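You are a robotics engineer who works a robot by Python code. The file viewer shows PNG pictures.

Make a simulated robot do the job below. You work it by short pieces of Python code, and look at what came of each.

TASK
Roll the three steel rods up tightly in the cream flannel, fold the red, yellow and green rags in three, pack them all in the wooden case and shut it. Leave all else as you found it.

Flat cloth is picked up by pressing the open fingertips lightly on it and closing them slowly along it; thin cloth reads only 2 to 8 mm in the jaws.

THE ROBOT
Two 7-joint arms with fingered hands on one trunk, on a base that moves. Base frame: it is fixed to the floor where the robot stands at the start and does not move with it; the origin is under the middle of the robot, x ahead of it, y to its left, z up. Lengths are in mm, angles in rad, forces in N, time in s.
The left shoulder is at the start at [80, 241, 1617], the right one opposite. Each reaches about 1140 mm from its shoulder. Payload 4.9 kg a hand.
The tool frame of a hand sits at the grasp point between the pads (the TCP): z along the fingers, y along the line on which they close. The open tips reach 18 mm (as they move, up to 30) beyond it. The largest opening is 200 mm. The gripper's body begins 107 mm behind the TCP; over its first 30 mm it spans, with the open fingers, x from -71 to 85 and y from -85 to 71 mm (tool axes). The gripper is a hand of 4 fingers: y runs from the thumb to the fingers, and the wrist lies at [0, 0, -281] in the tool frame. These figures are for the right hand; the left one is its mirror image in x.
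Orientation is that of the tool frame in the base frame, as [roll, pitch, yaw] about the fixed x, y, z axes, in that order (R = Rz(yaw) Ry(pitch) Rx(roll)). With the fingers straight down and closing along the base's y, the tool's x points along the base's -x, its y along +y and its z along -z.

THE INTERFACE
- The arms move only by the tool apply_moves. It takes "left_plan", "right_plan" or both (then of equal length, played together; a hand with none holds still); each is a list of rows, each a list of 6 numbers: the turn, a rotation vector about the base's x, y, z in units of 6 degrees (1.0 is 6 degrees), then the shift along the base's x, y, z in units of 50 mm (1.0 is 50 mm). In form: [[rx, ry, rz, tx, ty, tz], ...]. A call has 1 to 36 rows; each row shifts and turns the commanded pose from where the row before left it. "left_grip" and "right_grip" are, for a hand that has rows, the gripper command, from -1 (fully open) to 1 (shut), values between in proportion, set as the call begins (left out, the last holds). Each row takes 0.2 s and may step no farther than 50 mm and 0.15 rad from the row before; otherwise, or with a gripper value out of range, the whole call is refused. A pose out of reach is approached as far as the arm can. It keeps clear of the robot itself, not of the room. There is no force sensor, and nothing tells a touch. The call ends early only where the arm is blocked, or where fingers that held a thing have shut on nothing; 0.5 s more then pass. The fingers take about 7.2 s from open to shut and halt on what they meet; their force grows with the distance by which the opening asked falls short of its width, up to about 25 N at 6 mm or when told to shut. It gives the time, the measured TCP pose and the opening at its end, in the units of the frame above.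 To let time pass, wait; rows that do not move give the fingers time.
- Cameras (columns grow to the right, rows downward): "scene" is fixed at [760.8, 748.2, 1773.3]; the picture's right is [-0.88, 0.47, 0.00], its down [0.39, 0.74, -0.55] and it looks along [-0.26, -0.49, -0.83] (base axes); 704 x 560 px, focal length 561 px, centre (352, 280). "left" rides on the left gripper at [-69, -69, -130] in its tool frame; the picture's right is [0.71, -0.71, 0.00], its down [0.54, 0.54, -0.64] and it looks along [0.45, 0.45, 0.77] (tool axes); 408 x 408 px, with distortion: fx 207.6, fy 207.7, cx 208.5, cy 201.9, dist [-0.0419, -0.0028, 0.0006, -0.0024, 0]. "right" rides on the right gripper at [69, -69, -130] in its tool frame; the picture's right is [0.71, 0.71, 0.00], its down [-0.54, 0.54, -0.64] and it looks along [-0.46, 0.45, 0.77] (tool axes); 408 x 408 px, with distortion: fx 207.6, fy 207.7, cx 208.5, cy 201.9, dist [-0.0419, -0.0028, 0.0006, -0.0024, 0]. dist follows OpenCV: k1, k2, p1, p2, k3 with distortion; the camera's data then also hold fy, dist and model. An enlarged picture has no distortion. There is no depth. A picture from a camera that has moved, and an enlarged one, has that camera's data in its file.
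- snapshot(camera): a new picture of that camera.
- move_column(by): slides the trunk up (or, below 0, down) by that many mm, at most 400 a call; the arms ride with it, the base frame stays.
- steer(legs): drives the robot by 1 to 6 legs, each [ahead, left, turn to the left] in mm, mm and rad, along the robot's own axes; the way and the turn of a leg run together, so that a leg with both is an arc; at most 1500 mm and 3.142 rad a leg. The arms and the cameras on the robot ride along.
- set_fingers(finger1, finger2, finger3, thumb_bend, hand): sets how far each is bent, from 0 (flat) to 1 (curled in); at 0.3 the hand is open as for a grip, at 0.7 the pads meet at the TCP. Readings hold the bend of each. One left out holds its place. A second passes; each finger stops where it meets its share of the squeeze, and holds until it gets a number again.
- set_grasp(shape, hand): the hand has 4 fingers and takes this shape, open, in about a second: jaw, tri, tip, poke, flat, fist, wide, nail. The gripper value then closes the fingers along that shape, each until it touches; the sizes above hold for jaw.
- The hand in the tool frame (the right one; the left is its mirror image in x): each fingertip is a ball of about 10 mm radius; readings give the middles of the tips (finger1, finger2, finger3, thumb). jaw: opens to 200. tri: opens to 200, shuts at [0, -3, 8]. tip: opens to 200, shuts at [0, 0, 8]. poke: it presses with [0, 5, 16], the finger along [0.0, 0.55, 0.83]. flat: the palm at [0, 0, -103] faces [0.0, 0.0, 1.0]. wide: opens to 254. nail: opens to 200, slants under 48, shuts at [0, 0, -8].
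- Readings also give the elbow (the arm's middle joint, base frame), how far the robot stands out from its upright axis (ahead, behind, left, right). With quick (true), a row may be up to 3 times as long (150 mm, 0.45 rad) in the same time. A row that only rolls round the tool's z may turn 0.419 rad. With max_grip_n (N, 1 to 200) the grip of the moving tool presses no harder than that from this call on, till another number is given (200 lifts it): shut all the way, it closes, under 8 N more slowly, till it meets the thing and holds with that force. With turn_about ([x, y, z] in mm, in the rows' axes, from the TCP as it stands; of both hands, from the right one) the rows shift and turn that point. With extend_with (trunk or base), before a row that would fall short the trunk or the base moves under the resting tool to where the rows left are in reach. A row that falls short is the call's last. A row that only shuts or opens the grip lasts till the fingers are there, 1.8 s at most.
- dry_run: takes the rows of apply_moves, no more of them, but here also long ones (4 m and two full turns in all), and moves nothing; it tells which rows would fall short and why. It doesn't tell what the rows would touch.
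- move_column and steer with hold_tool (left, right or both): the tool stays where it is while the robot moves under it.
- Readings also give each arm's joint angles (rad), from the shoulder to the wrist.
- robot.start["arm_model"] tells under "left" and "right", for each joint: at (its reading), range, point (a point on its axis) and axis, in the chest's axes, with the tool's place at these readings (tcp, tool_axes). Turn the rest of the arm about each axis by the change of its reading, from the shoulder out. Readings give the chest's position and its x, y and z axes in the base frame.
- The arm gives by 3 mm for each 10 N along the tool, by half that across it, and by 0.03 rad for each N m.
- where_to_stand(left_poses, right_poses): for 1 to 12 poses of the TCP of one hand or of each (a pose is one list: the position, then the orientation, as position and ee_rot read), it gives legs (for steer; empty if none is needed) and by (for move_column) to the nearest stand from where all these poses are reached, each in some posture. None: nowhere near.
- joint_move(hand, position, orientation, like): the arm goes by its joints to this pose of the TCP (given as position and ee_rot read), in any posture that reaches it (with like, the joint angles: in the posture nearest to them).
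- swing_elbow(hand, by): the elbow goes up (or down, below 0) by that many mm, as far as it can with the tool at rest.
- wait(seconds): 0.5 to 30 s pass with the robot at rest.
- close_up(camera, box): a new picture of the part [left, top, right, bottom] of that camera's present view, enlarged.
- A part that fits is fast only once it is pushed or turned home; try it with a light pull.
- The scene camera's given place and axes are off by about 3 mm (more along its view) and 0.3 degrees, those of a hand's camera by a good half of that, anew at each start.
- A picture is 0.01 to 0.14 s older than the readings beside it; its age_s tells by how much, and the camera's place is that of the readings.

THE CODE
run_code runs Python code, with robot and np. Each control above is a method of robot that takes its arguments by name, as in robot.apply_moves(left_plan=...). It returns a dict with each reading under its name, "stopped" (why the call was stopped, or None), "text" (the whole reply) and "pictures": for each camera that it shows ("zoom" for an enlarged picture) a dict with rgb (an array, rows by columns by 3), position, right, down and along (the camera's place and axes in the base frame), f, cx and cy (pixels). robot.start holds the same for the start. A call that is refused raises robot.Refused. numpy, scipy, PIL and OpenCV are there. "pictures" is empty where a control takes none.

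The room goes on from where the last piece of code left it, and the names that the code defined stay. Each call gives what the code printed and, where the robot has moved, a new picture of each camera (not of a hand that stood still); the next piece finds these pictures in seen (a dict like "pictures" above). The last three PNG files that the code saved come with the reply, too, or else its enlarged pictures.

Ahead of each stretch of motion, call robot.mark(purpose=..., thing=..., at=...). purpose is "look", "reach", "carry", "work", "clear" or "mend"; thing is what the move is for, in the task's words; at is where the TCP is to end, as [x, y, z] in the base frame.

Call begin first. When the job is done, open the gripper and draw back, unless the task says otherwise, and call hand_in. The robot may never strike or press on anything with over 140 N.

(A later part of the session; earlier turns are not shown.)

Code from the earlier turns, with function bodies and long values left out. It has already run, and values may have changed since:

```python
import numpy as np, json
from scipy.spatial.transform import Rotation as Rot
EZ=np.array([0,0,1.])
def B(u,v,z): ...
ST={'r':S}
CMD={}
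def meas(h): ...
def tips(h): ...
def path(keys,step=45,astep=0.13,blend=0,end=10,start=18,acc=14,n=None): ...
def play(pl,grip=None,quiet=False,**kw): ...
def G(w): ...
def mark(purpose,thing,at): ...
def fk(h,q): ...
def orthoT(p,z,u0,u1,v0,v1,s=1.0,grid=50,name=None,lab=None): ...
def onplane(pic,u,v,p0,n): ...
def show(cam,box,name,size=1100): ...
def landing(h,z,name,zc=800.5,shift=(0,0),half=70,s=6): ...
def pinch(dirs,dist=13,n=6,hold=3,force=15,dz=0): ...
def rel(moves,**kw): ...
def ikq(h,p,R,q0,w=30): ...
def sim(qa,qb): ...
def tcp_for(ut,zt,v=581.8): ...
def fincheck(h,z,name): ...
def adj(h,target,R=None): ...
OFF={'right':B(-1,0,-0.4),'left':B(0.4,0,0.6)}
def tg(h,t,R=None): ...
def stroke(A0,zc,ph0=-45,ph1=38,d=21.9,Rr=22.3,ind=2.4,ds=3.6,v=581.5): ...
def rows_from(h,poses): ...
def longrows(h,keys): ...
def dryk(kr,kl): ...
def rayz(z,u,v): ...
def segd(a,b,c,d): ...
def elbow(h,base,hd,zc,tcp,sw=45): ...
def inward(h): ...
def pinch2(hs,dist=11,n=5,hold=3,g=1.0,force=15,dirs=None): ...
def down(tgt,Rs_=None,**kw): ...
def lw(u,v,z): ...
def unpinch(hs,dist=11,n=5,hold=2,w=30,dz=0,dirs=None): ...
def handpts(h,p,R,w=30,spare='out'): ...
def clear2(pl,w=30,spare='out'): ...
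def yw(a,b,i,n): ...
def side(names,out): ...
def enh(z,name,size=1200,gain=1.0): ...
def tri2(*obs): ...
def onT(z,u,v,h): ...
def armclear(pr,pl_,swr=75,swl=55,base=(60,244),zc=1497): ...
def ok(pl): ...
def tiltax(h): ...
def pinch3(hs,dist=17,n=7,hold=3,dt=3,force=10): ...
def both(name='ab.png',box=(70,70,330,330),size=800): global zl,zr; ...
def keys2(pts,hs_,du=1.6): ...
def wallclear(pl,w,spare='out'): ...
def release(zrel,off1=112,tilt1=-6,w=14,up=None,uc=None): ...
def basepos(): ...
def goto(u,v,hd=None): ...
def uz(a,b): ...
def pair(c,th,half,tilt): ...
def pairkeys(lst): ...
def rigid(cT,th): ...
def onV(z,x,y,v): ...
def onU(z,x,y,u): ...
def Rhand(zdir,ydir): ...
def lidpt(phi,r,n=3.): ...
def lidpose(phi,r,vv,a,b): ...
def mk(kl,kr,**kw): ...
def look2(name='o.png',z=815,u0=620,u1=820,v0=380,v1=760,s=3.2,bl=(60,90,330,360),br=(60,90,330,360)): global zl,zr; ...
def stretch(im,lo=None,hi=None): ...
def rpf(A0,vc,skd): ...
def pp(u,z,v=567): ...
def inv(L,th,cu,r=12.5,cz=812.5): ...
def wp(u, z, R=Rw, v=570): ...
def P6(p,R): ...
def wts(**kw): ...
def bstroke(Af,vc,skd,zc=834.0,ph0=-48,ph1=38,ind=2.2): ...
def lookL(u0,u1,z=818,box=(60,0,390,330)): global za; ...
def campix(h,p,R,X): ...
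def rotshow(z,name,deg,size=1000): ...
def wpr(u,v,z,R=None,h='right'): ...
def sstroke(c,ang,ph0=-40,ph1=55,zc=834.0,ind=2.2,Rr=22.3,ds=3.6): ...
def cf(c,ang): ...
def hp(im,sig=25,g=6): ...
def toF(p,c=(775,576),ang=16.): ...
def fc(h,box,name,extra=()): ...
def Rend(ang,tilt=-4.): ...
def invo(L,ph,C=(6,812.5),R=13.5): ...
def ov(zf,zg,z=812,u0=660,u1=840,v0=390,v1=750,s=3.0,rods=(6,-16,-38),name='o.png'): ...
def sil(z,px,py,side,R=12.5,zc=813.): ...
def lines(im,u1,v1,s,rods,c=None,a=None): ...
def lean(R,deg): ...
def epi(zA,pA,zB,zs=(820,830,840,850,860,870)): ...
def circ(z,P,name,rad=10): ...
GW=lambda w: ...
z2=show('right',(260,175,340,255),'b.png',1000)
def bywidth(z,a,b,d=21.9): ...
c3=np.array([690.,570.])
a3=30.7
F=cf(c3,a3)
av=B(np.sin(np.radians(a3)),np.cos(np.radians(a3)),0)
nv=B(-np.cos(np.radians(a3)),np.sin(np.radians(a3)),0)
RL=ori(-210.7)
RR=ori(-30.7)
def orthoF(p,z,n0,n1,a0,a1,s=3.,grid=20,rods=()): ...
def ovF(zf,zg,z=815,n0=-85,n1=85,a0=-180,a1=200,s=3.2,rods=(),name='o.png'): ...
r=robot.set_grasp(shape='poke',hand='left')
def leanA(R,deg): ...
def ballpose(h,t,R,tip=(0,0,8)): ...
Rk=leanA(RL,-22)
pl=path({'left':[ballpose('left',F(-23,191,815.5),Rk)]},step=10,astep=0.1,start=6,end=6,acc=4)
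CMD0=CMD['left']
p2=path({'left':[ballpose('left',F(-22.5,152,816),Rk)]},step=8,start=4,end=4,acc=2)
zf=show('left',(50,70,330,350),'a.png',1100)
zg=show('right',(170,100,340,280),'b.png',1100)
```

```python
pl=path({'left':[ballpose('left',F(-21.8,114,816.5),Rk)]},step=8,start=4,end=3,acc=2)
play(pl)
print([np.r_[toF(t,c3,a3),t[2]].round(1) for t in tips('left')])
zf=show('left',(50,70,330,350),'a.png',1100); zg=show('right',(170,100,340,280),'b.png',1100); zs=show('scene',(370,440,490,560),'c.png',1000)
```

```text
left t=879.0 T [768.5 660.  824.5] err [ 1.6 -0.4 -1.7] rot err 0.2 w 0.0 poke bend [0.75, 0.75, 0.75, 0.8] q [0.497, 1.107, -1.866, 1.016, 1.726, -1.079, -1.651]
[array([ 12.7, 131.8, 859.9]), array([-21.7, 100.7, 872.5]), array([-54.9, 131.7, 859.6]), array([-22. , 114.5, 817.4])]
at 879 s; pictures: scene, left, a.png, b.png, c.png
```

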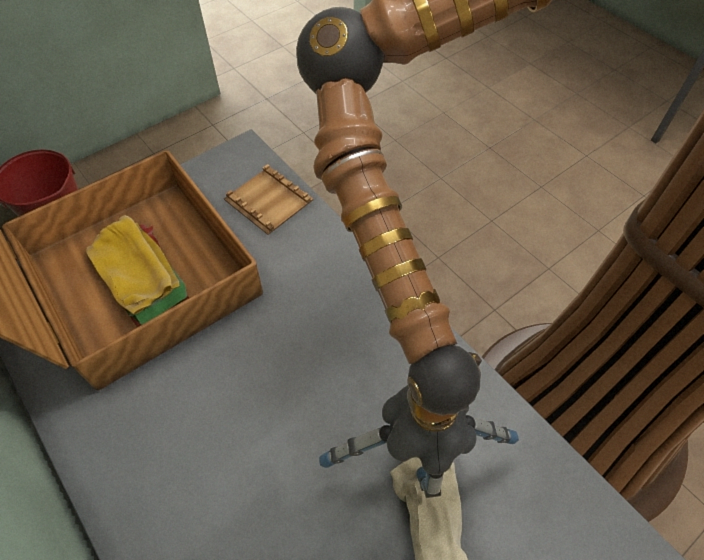

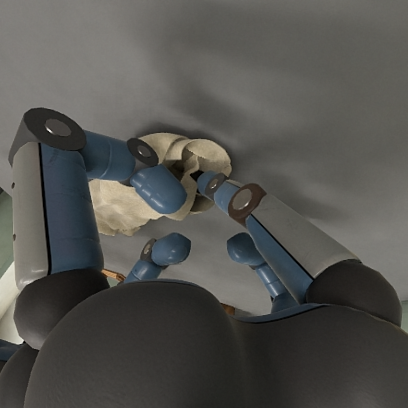

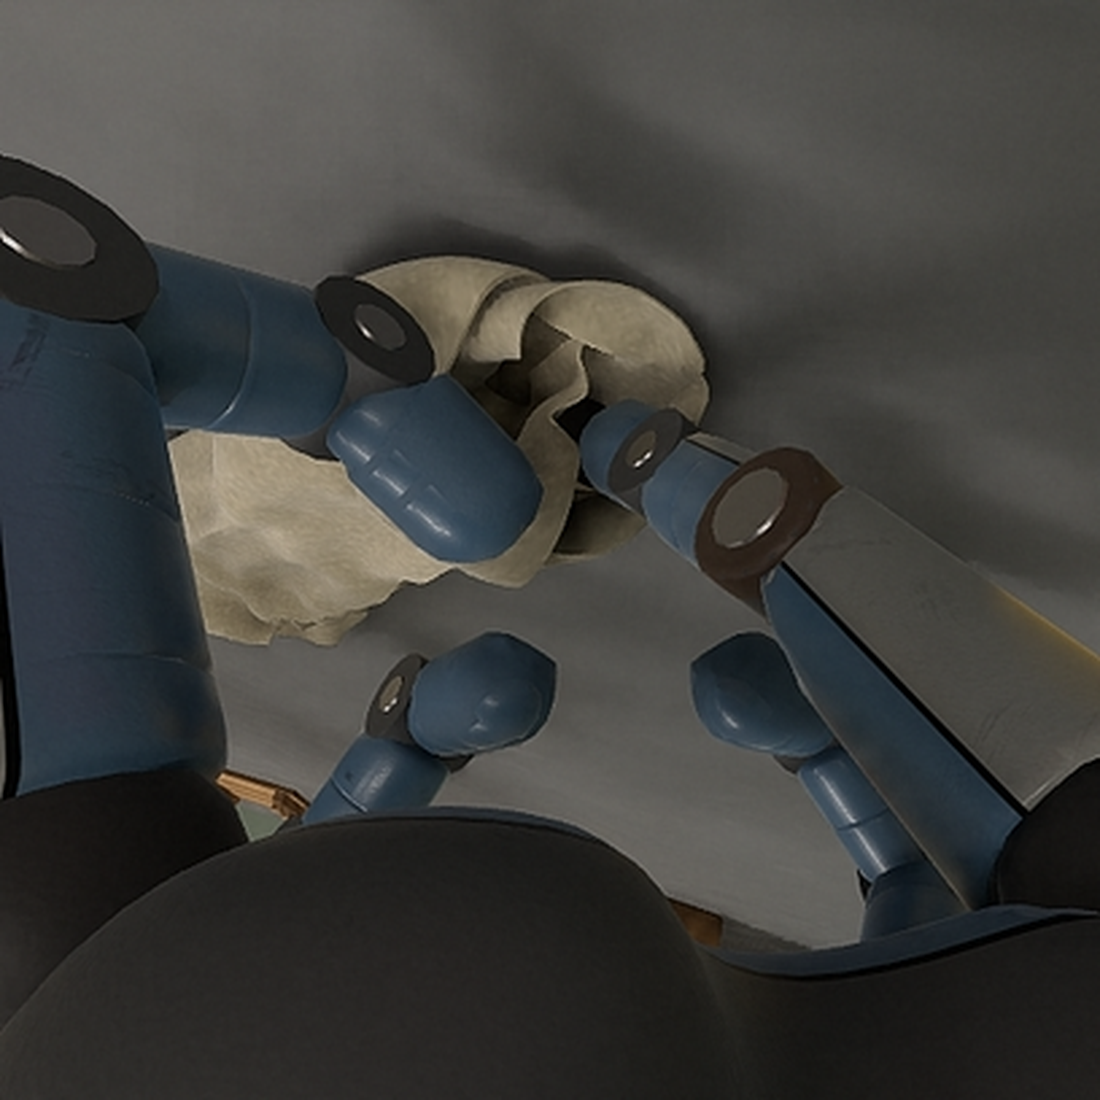

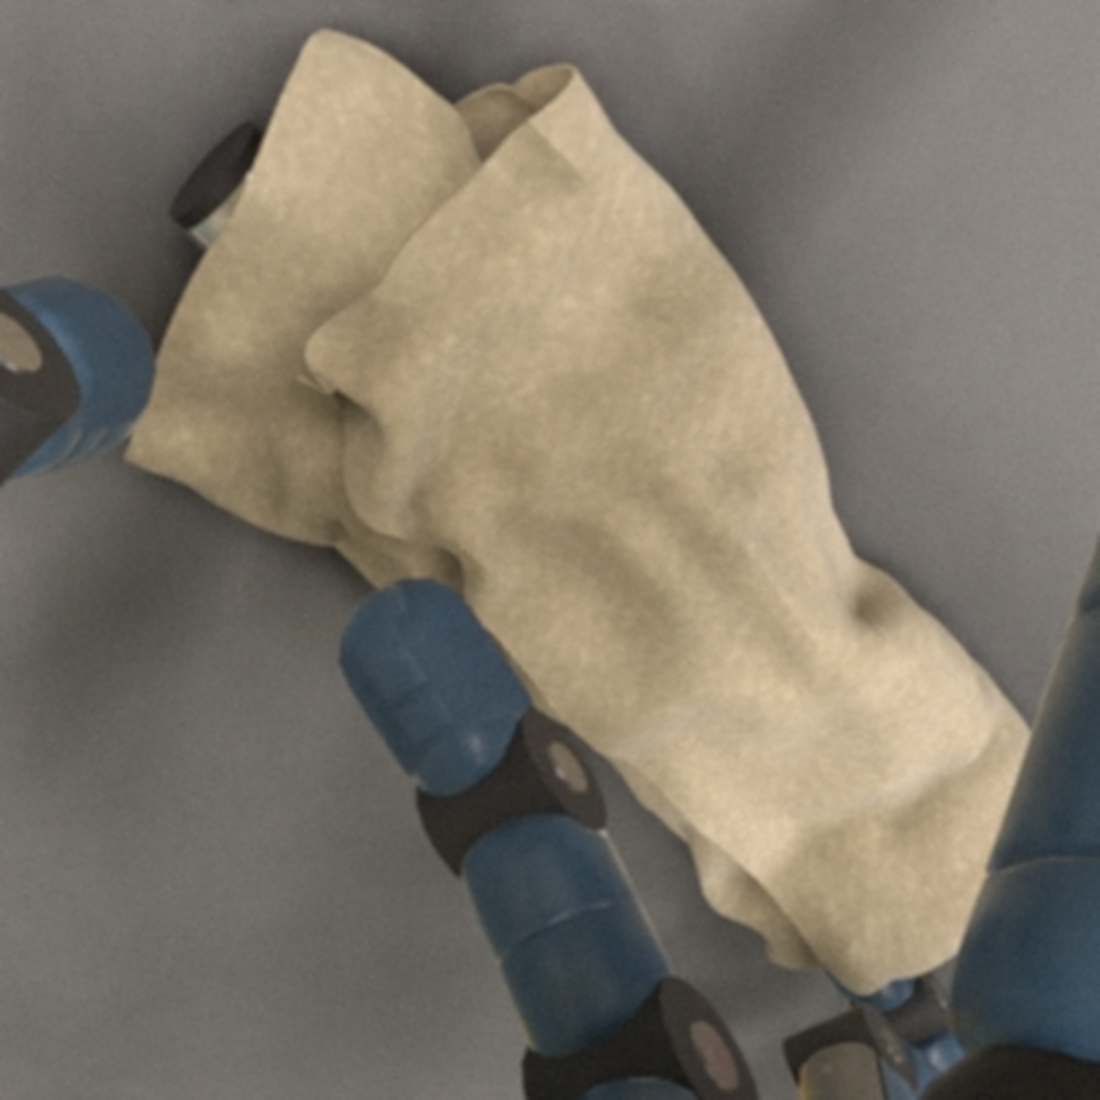

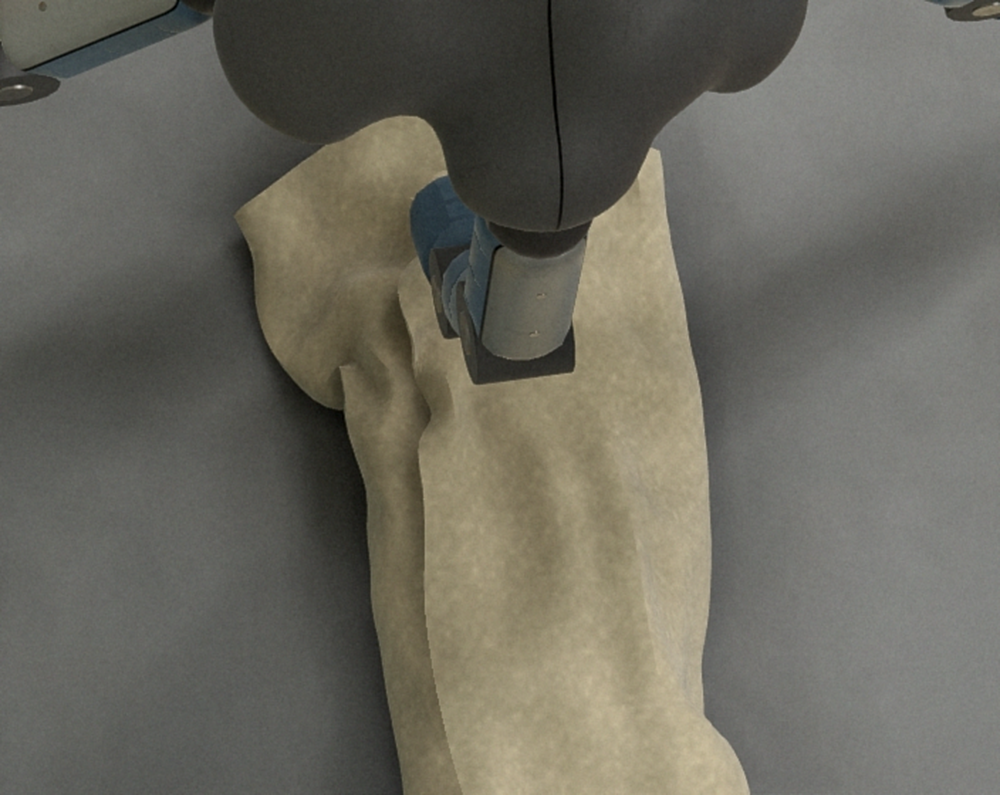

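```python
mark('mend','steel rod: push it back into the roll',B(*F(1,-112,823)))
r=robot.set_grasp(shape='poke',hand='right'); ST['r']=r
OFF['right']=meas('right')[0]-CMD['right'][0]
Rq=leanA(RR,24)
kl=[ballpose('left',F(-22,146,826),Rk),tg('left',F(-12,158,862),leanA(RL,-12)),tg('left',F(-5,140,880),RL)]
kr=[tg('right',F(-3,-160,870),leanA(RR,10)),ballpose('right',F(0.8,-172,826),Rq),ballpose('right',F(0.8,-164,814.5),Rq)]
pl=path({'left':kl,'right':kr},step=22,start=9,end=5,acc=7,blend=6)
print(len(pl['left']),ok(pl),min(clear2(pl,40)))
play(pl)
print([np.r_[toF(t,c3,a3),t[2]].round(1) for t in tips('right')])
r=robot.set_grasp(shape='tip',hand='left'); ST['r']=r
zf=show('left',(110,70,270,230),'a.png',1100); zg=show('right',(140,120,320,300),'b.png',1100)
```

```text
8 True 133
left t=882.7 T [765.8 687.5 880.8] err [ 1.6 -1.1 -1.5] rot err 0.1 w 0.0 poke bend [0.75, 0.75, 0.75, 0.8] q [0.51, 1.323, -2.051, 1.393, 1.379, -1.065, -1.107]
right t=882.7 T [603.6 426.1 821.5] err [-0.8  0.5 -0.1] rot err 0.3 w 0.0 poke bend [0.75, 0.75, 0.75, 0.82] q [0.983, 1.11, -2.255, 1.855, 0.766, -0.726, 0.218]
[array([  34.1, -184.1,  856.9]), array([   1.1, -151.9,  871. ]), array([ -33.4, -184. ,  856.2]), array([   0.3, -164.9,  814.5])]
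at 884 s; pictures: scene, right, left, a.png, b.png
```

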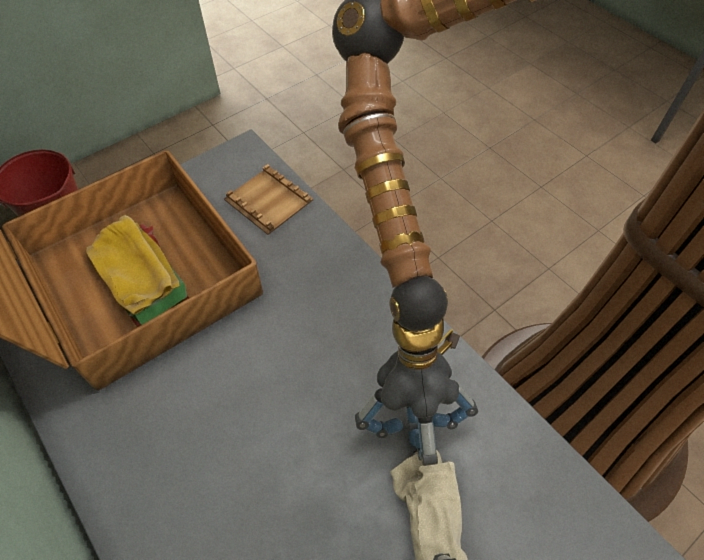

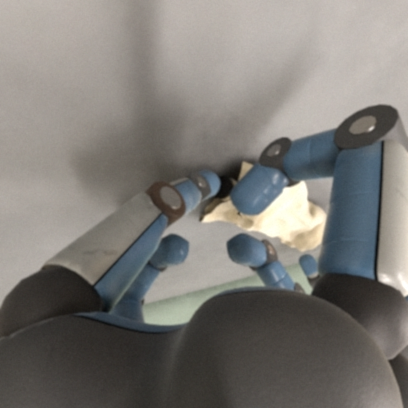

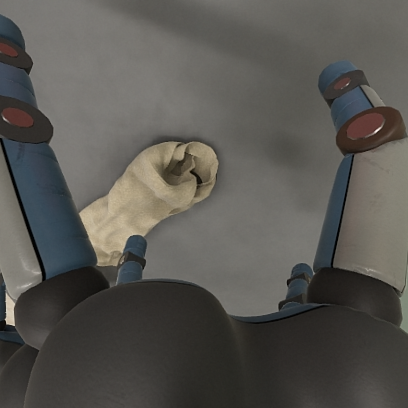

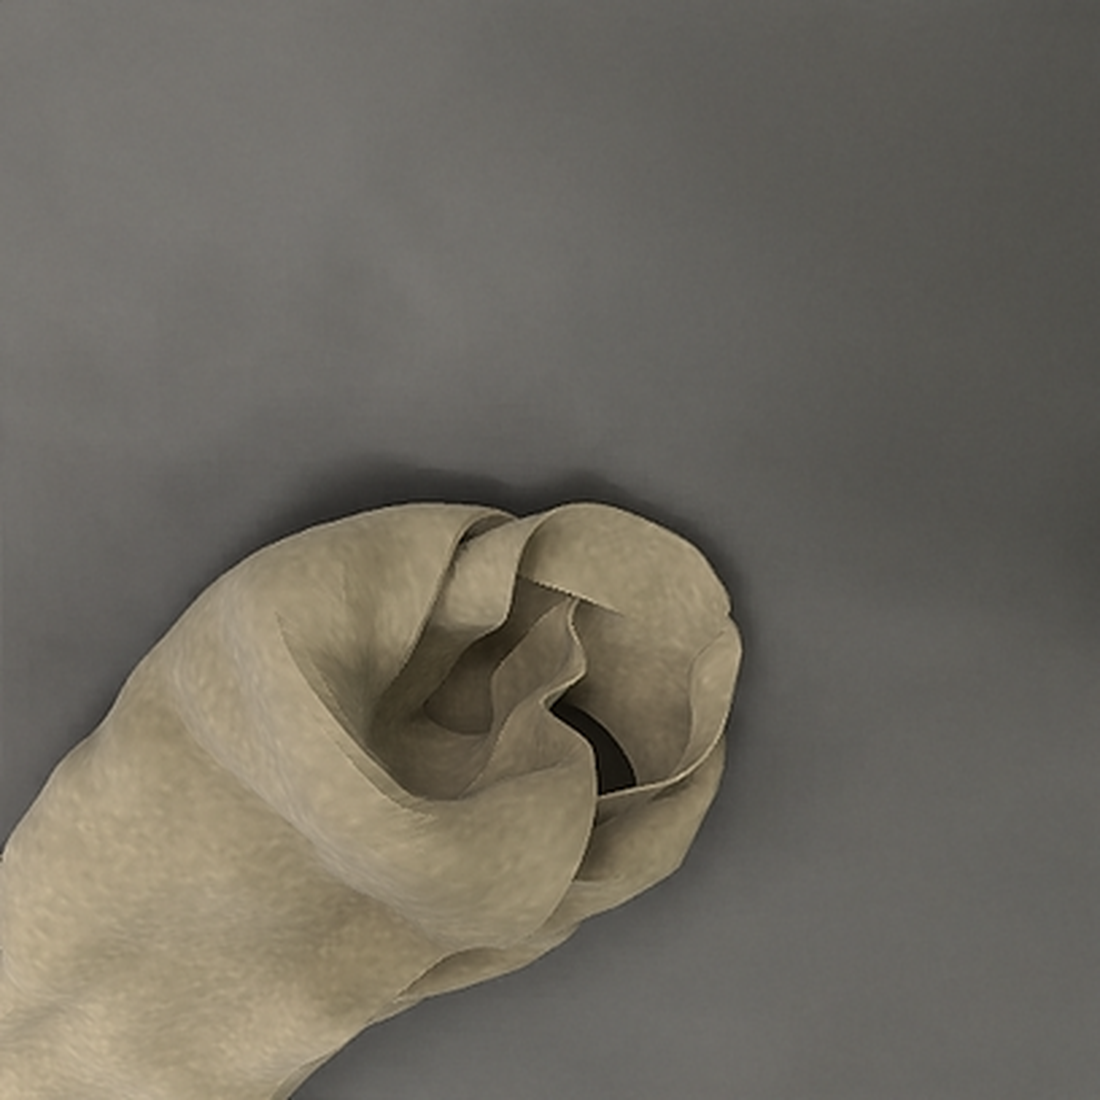

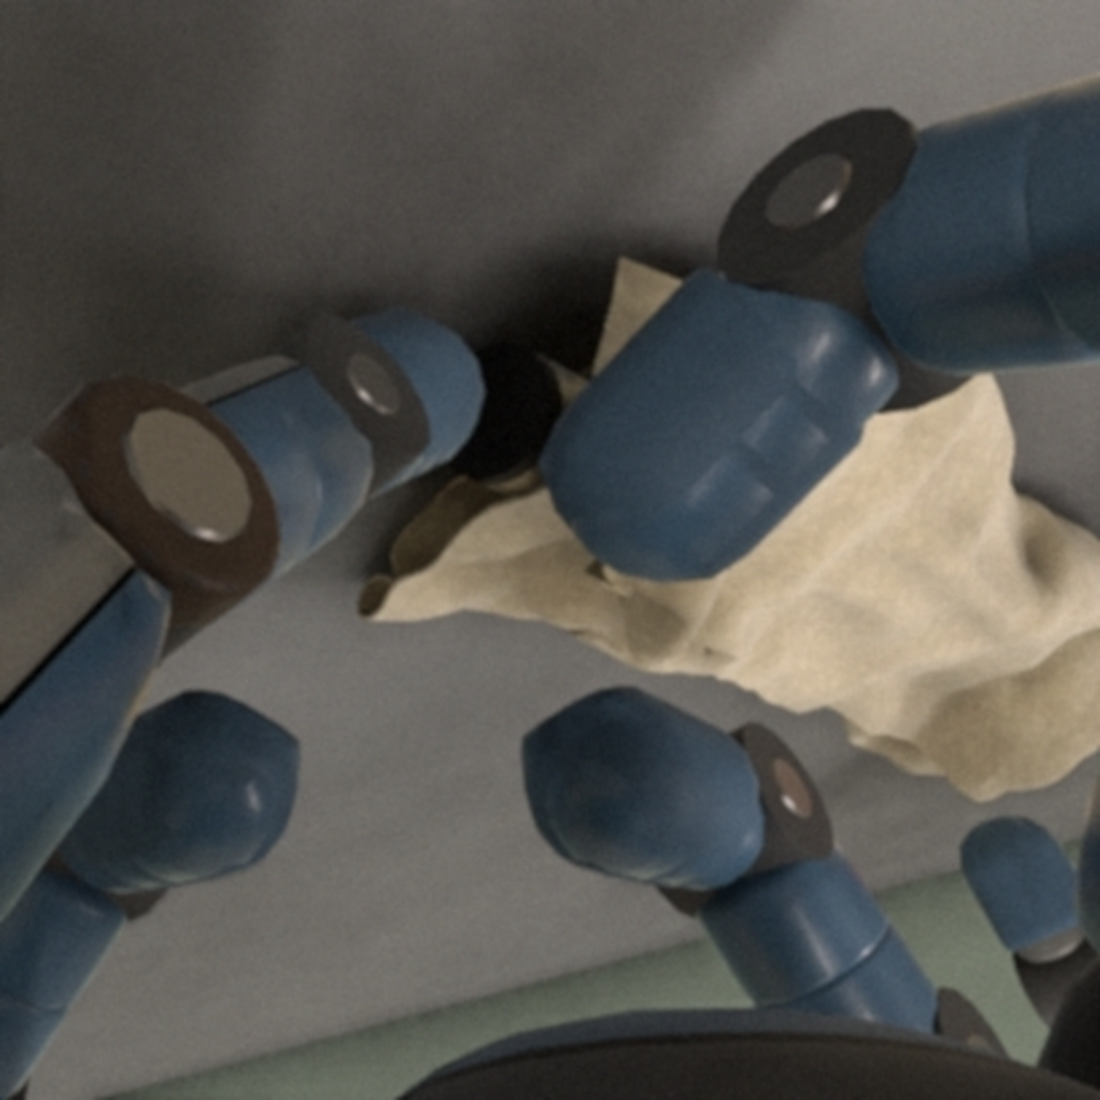

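```python
OFF['right']=meas('right')[0]-CMD['right'][0]
pl=path({'right':[ballpose('right',F(1.2,-126,814.5),Rq)]},step=8,start=5,end=4,acc=2)
pl['left']=[CMD['left']]*len(pl['right'])
play(pl,grip={'left':G(60)})
print([np.r_[toF(t,c3,a3),t[2]].round(1) for t in tips('right')])
zf=show('left',(110,70,270,230),'a.png',1100); zg=show('right',(140,120,320,300),'b.png',1100); zs=show('scene',(370,420,510,560),'c.png',1000)
```

```text
right t=885.7 T [623.  459.6 821.5] err [-0.7  0.9 -0.5] rot err 0.3 w 0.0 poke bend [0.75, 0.75, 0.75, 0.82] q [0.902, 1.079, -2.199, 1.806, 0.778, -0.756, 0.23]
left t=885.7 T [765.9 687.2 880.8] err [ 1.7 -1.5 -1.5] rot err 0.1 w 94.0 tip bend [0.0, 0.54, 0.0, 0.48] q [0.51, 1.323, -2.051, 1.391, 1.381, -1.065, -1.108]
[array([  34.5, -145.4,  856.9]), array([   1.6, -113.1,  871. ]), array([ -33. , -145.2,  856.2]), array([   0.7, -126.1,  814.5])]
at 886 s; pictures: scene, right, left, a.png, b.png, c.png
```

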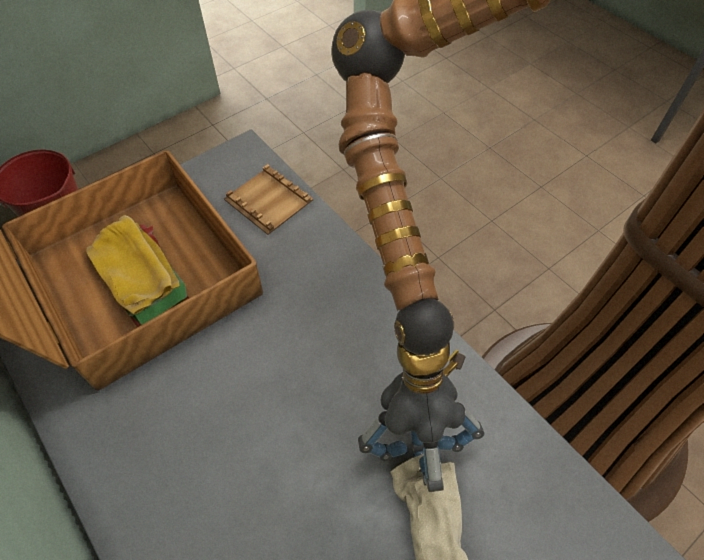

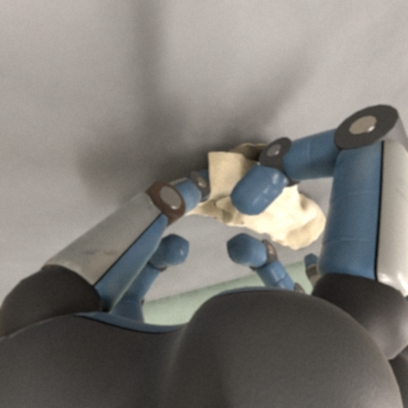

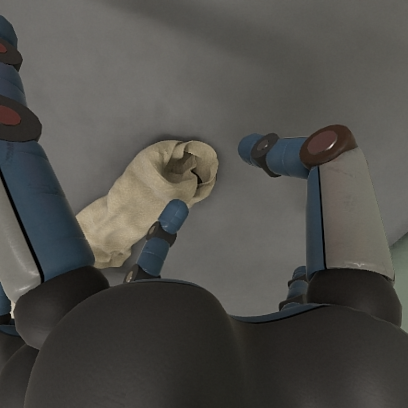

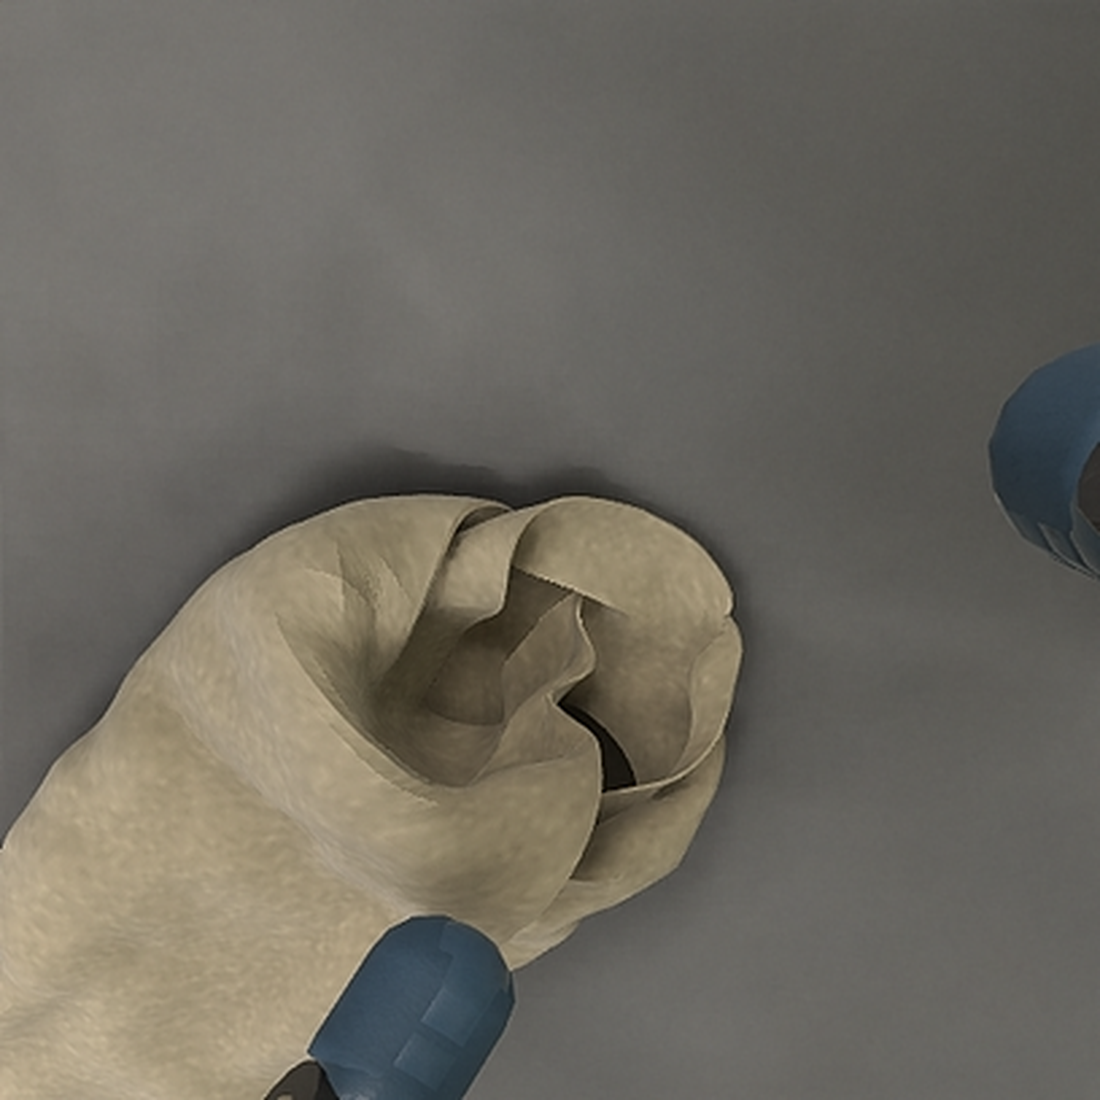

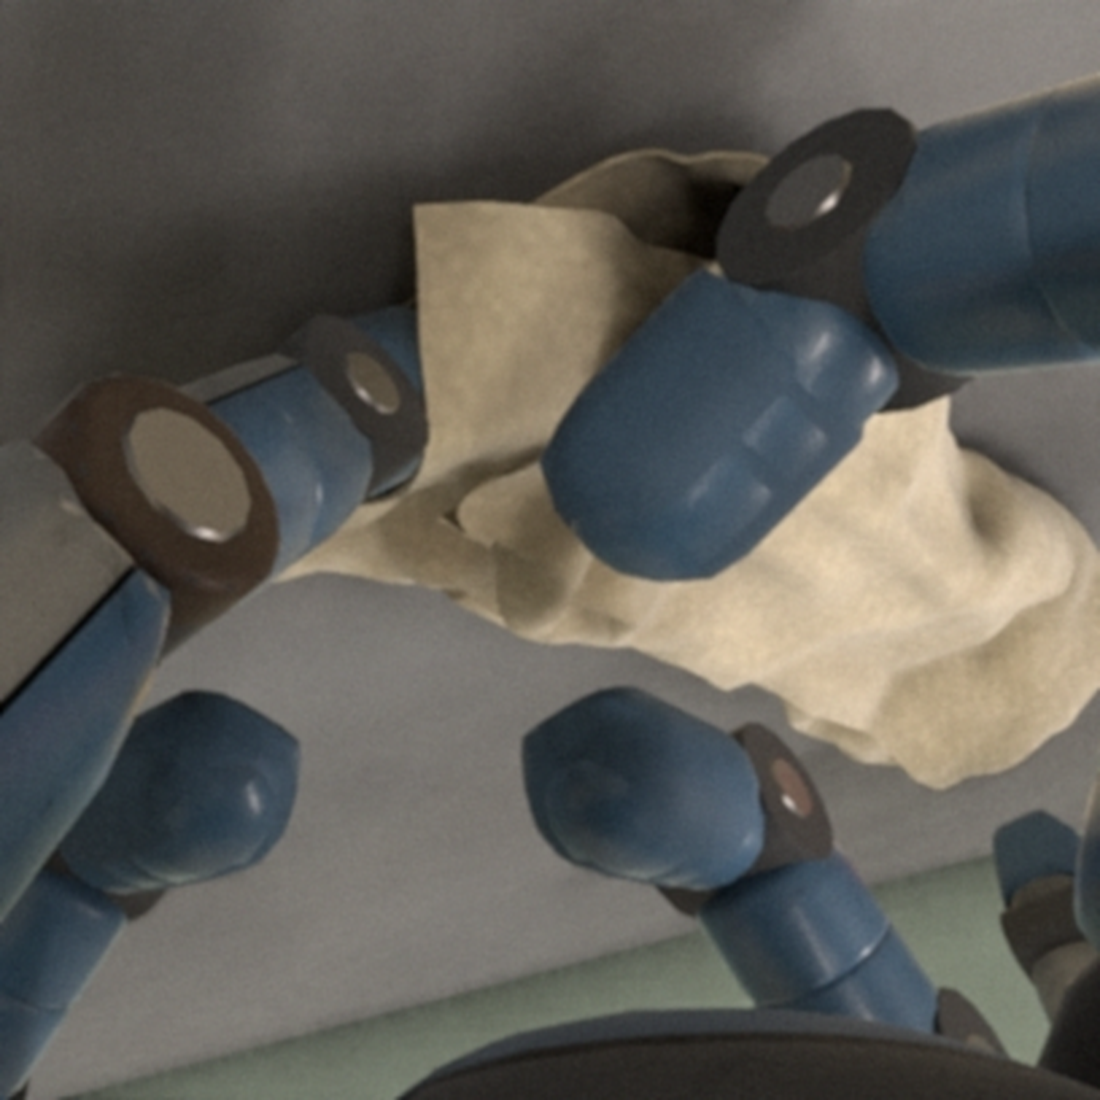

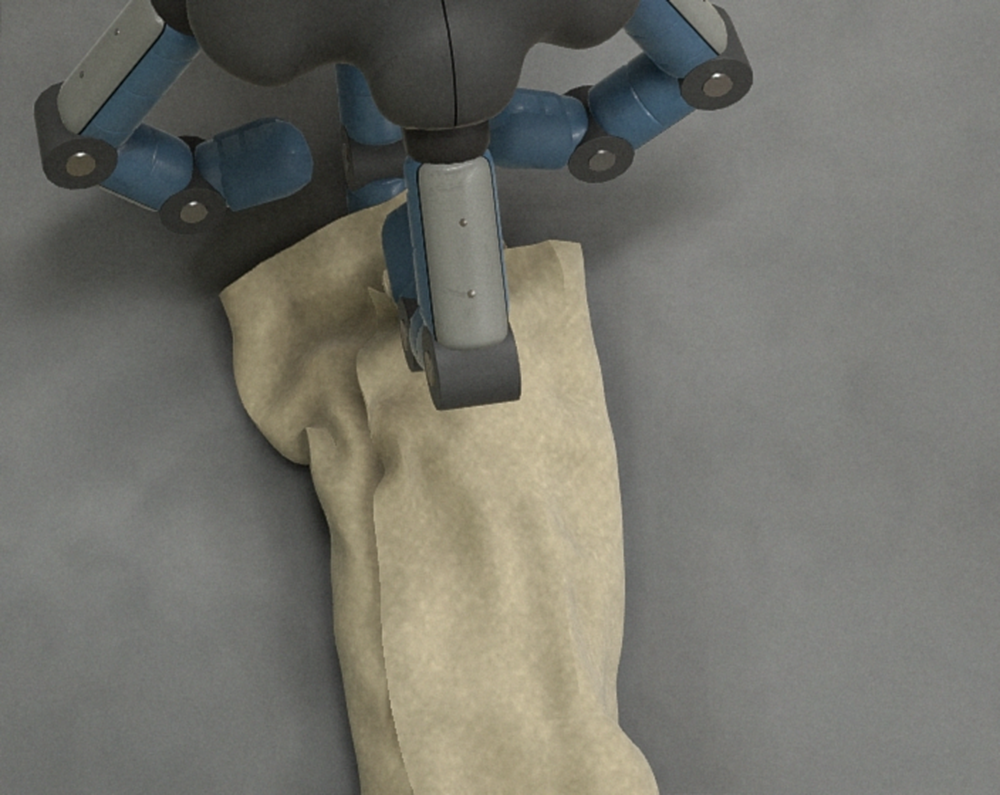

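```python
pl=path({'right':[ballpose('right',F(1.5,-107.5,814.5),Rq)]},step=7,start=4,end=3,acc=2)
CMD0=CMD['right']; CMD['right']=pl['right'][-1]
p2=path({'right':[ballpose('right',F(3,-130,815),Rq),ballpose('right',F(14,-134,815),Rq),ballpose('right',F(24.5,-131,814.5),Rq)]},step=11,start=6,end=4,acc=4,blend=3); CMD['right']=CMD0
pl['right']+=p2['right']
play(pl)
print([np.r_[toF(t,c3,a3),t[2]].round(1) for t in tips('right')])
zf=show('left',(110,70,270,230),'a.png',1100); zg=show('right',(140,120,320,300),'b.png',1100); zs=show('scene',(370,420,510,560),'c.png',1000)
```

```text
right t=888.9 T [600.2 467.1 822.2] err [-1.   0.7  0.2] rot err 0.3 w 0.0 poke bend [0.75, 0.75, 0.75, 0.82] q [0.927, 1.059, -2.22, 1.859, 0.716, -0.787, 0.278]
[array([  58. , -150.6,  857.6]), array([  25.1, -118.4,  871.7]), array([  -9.5, -150.5,  856.9]), array([  24.2, -131.4,  815.2])]
at 889 s; pictures: scene, right, a.png, b.png, c.png
```

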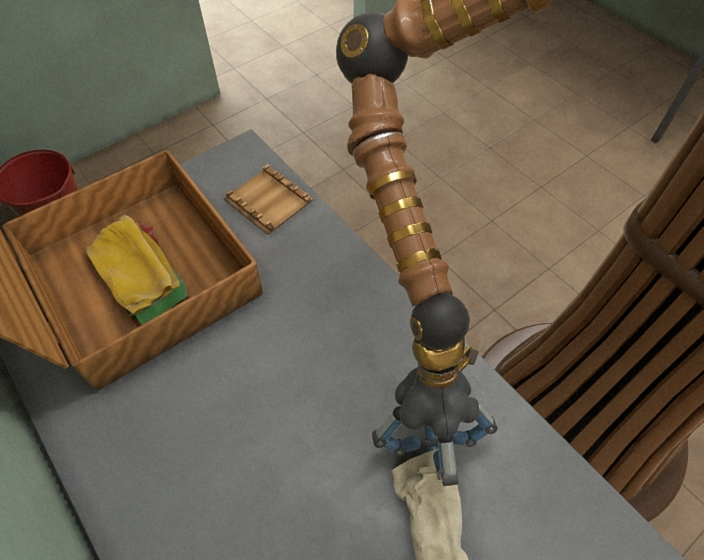

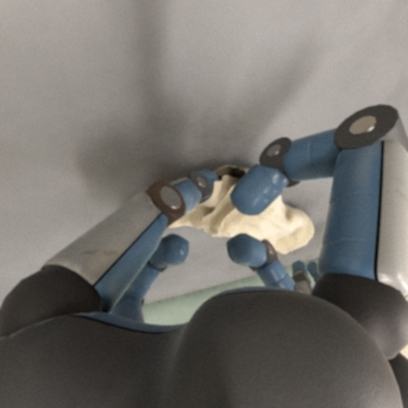

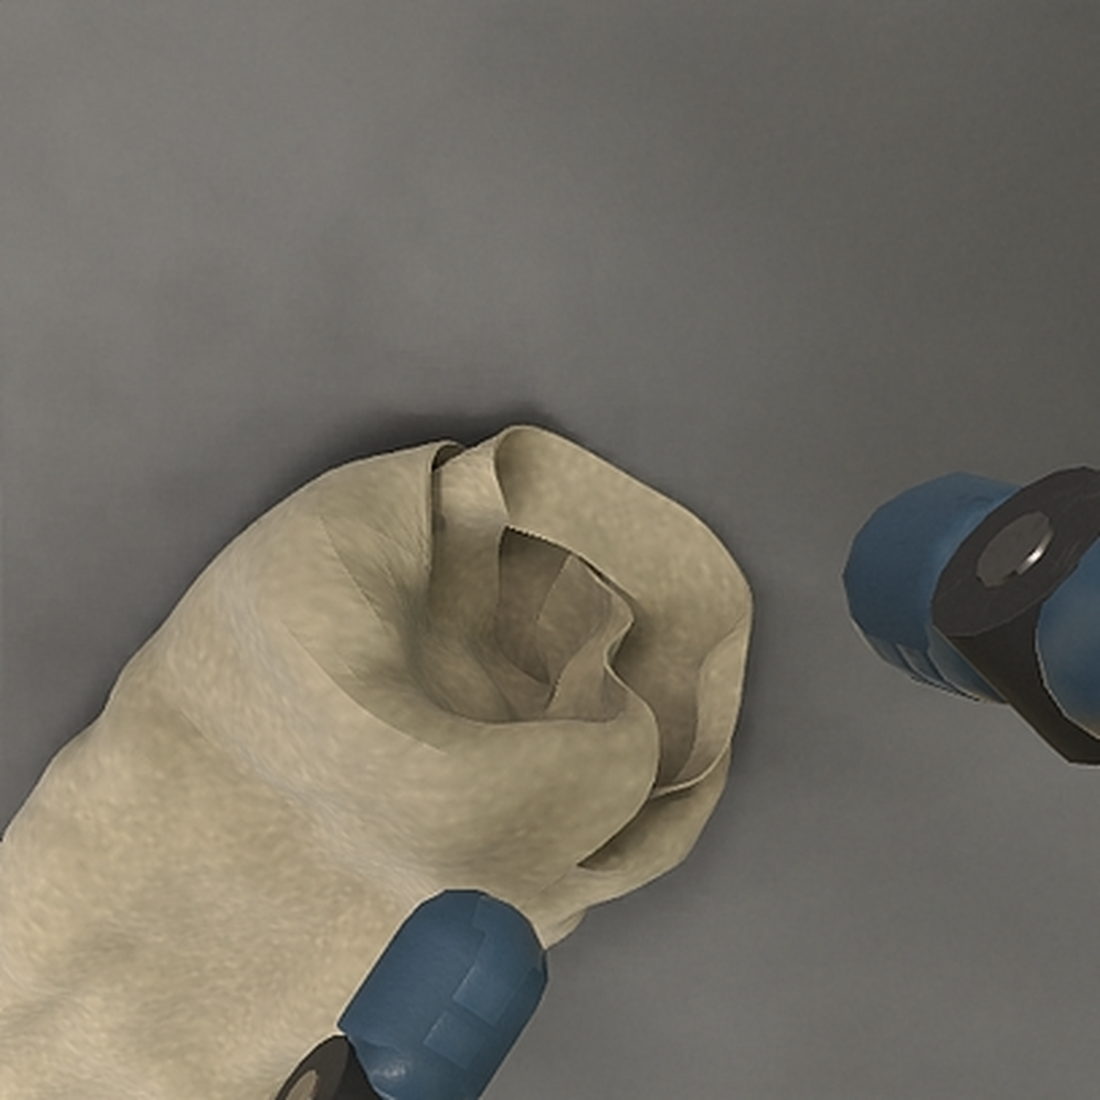

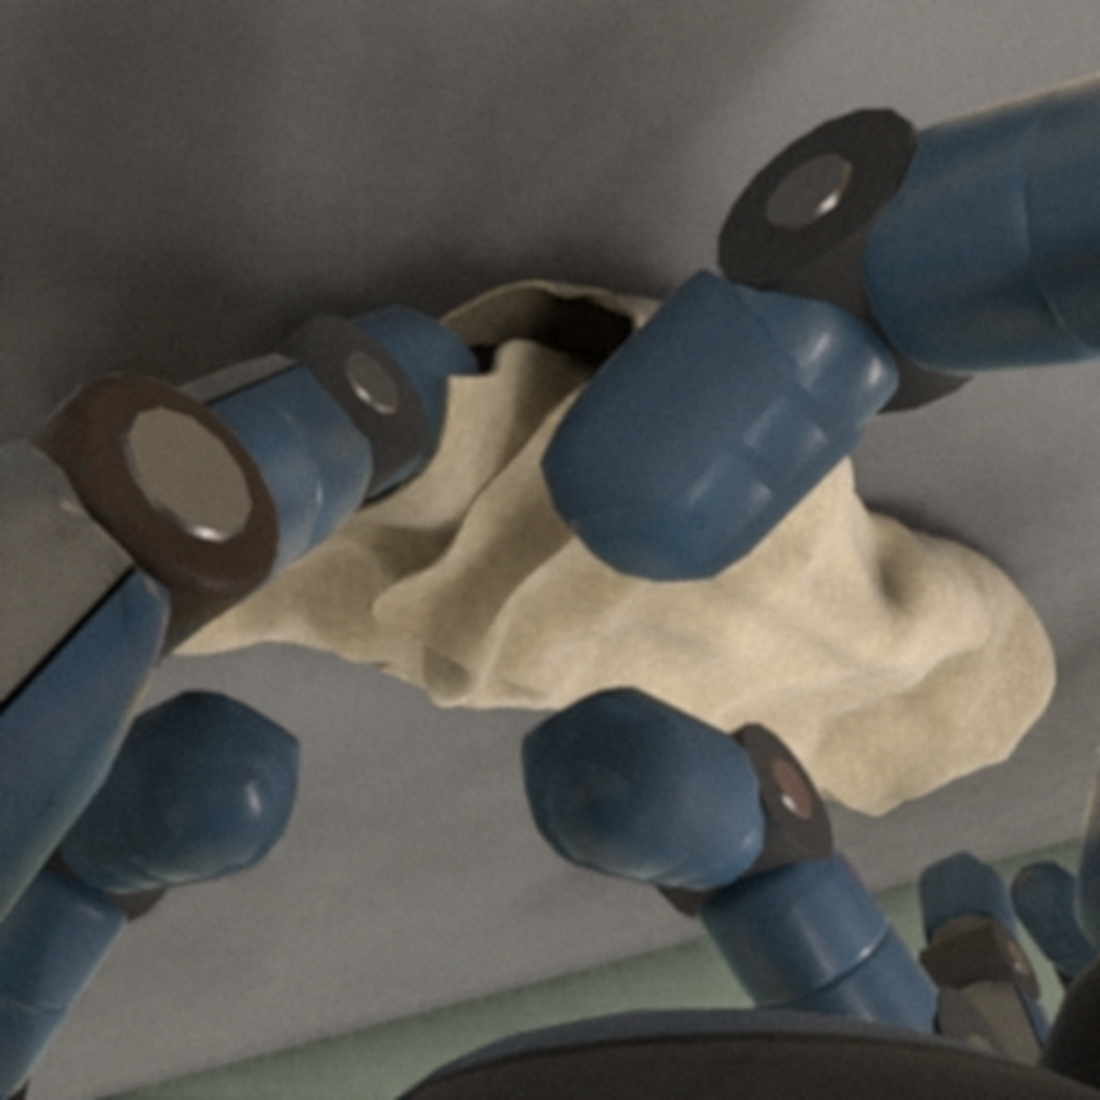

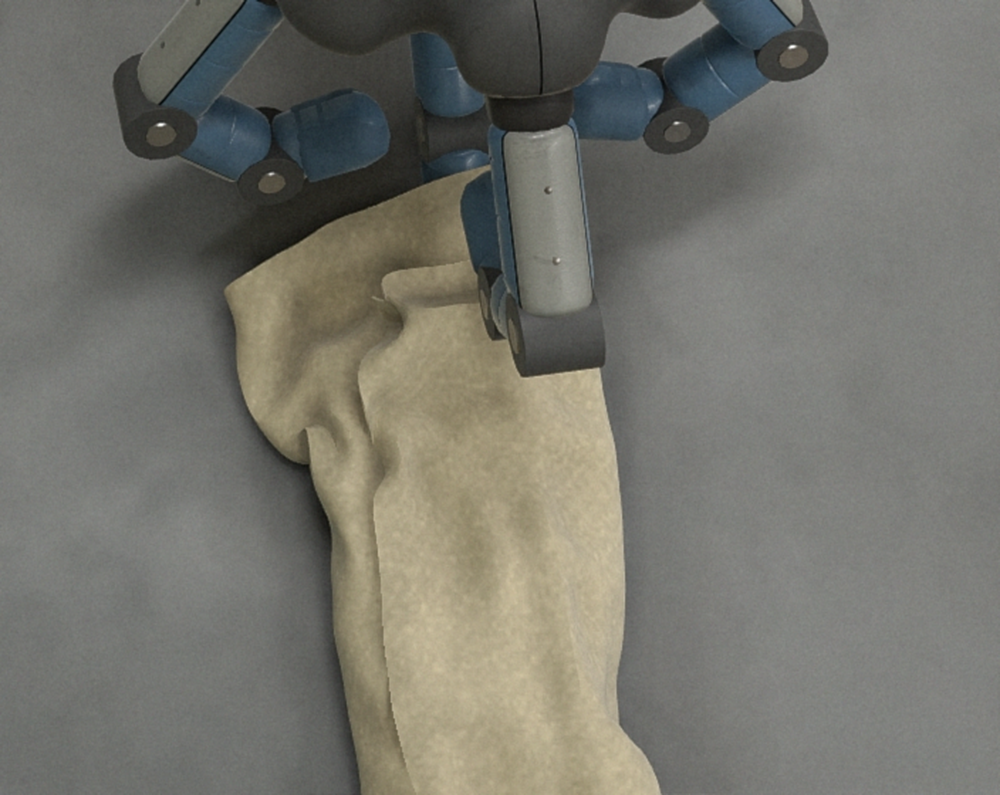

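```python
pl=path({'right':[ballpose('right',F(25,-108,815),Rq)]},step=7,start=4,end=3,acc=2)
CMD0=CMD['right']; CMD['right']=pl['right'][-1]
p2=path({'right':[ballpose('right',F(26,-150,818),Rq),tg('right',F(26,-166,848),leanA(RR,14)),tg('right',F(20,-140,882),RR)]},step=22,start=6,end=8,acc=5,blend=6); CMD['right']=CMD0
pl['right']+=p2['right']
play(pl)
r=robot.set_grasp(shape='tip',hand='right'); ST['r']=r
zf=show('left',(70,70,290,290),'a.png',1200); zg=show('right',(140,80,340,280),'b.png',1200)
ovF(zf,zg,z=818,rods=((-20.5,-96,104),(1.8,-97.5,102.5),(24.5,-98,102)))
```

```text
right t=892.0 T [601.4 459.6 882.8] err [-0.7  0.4  0.7] rot err 0.3 w 0.0 poke bend [0.75, 0.75, 0.75, 0.82] q [0.634, 1.211, -2.066, 1.84, 1.063, -1.232, 0.347]
at 893 s; pictures: scene, right, a.png, b.png, o.png
```

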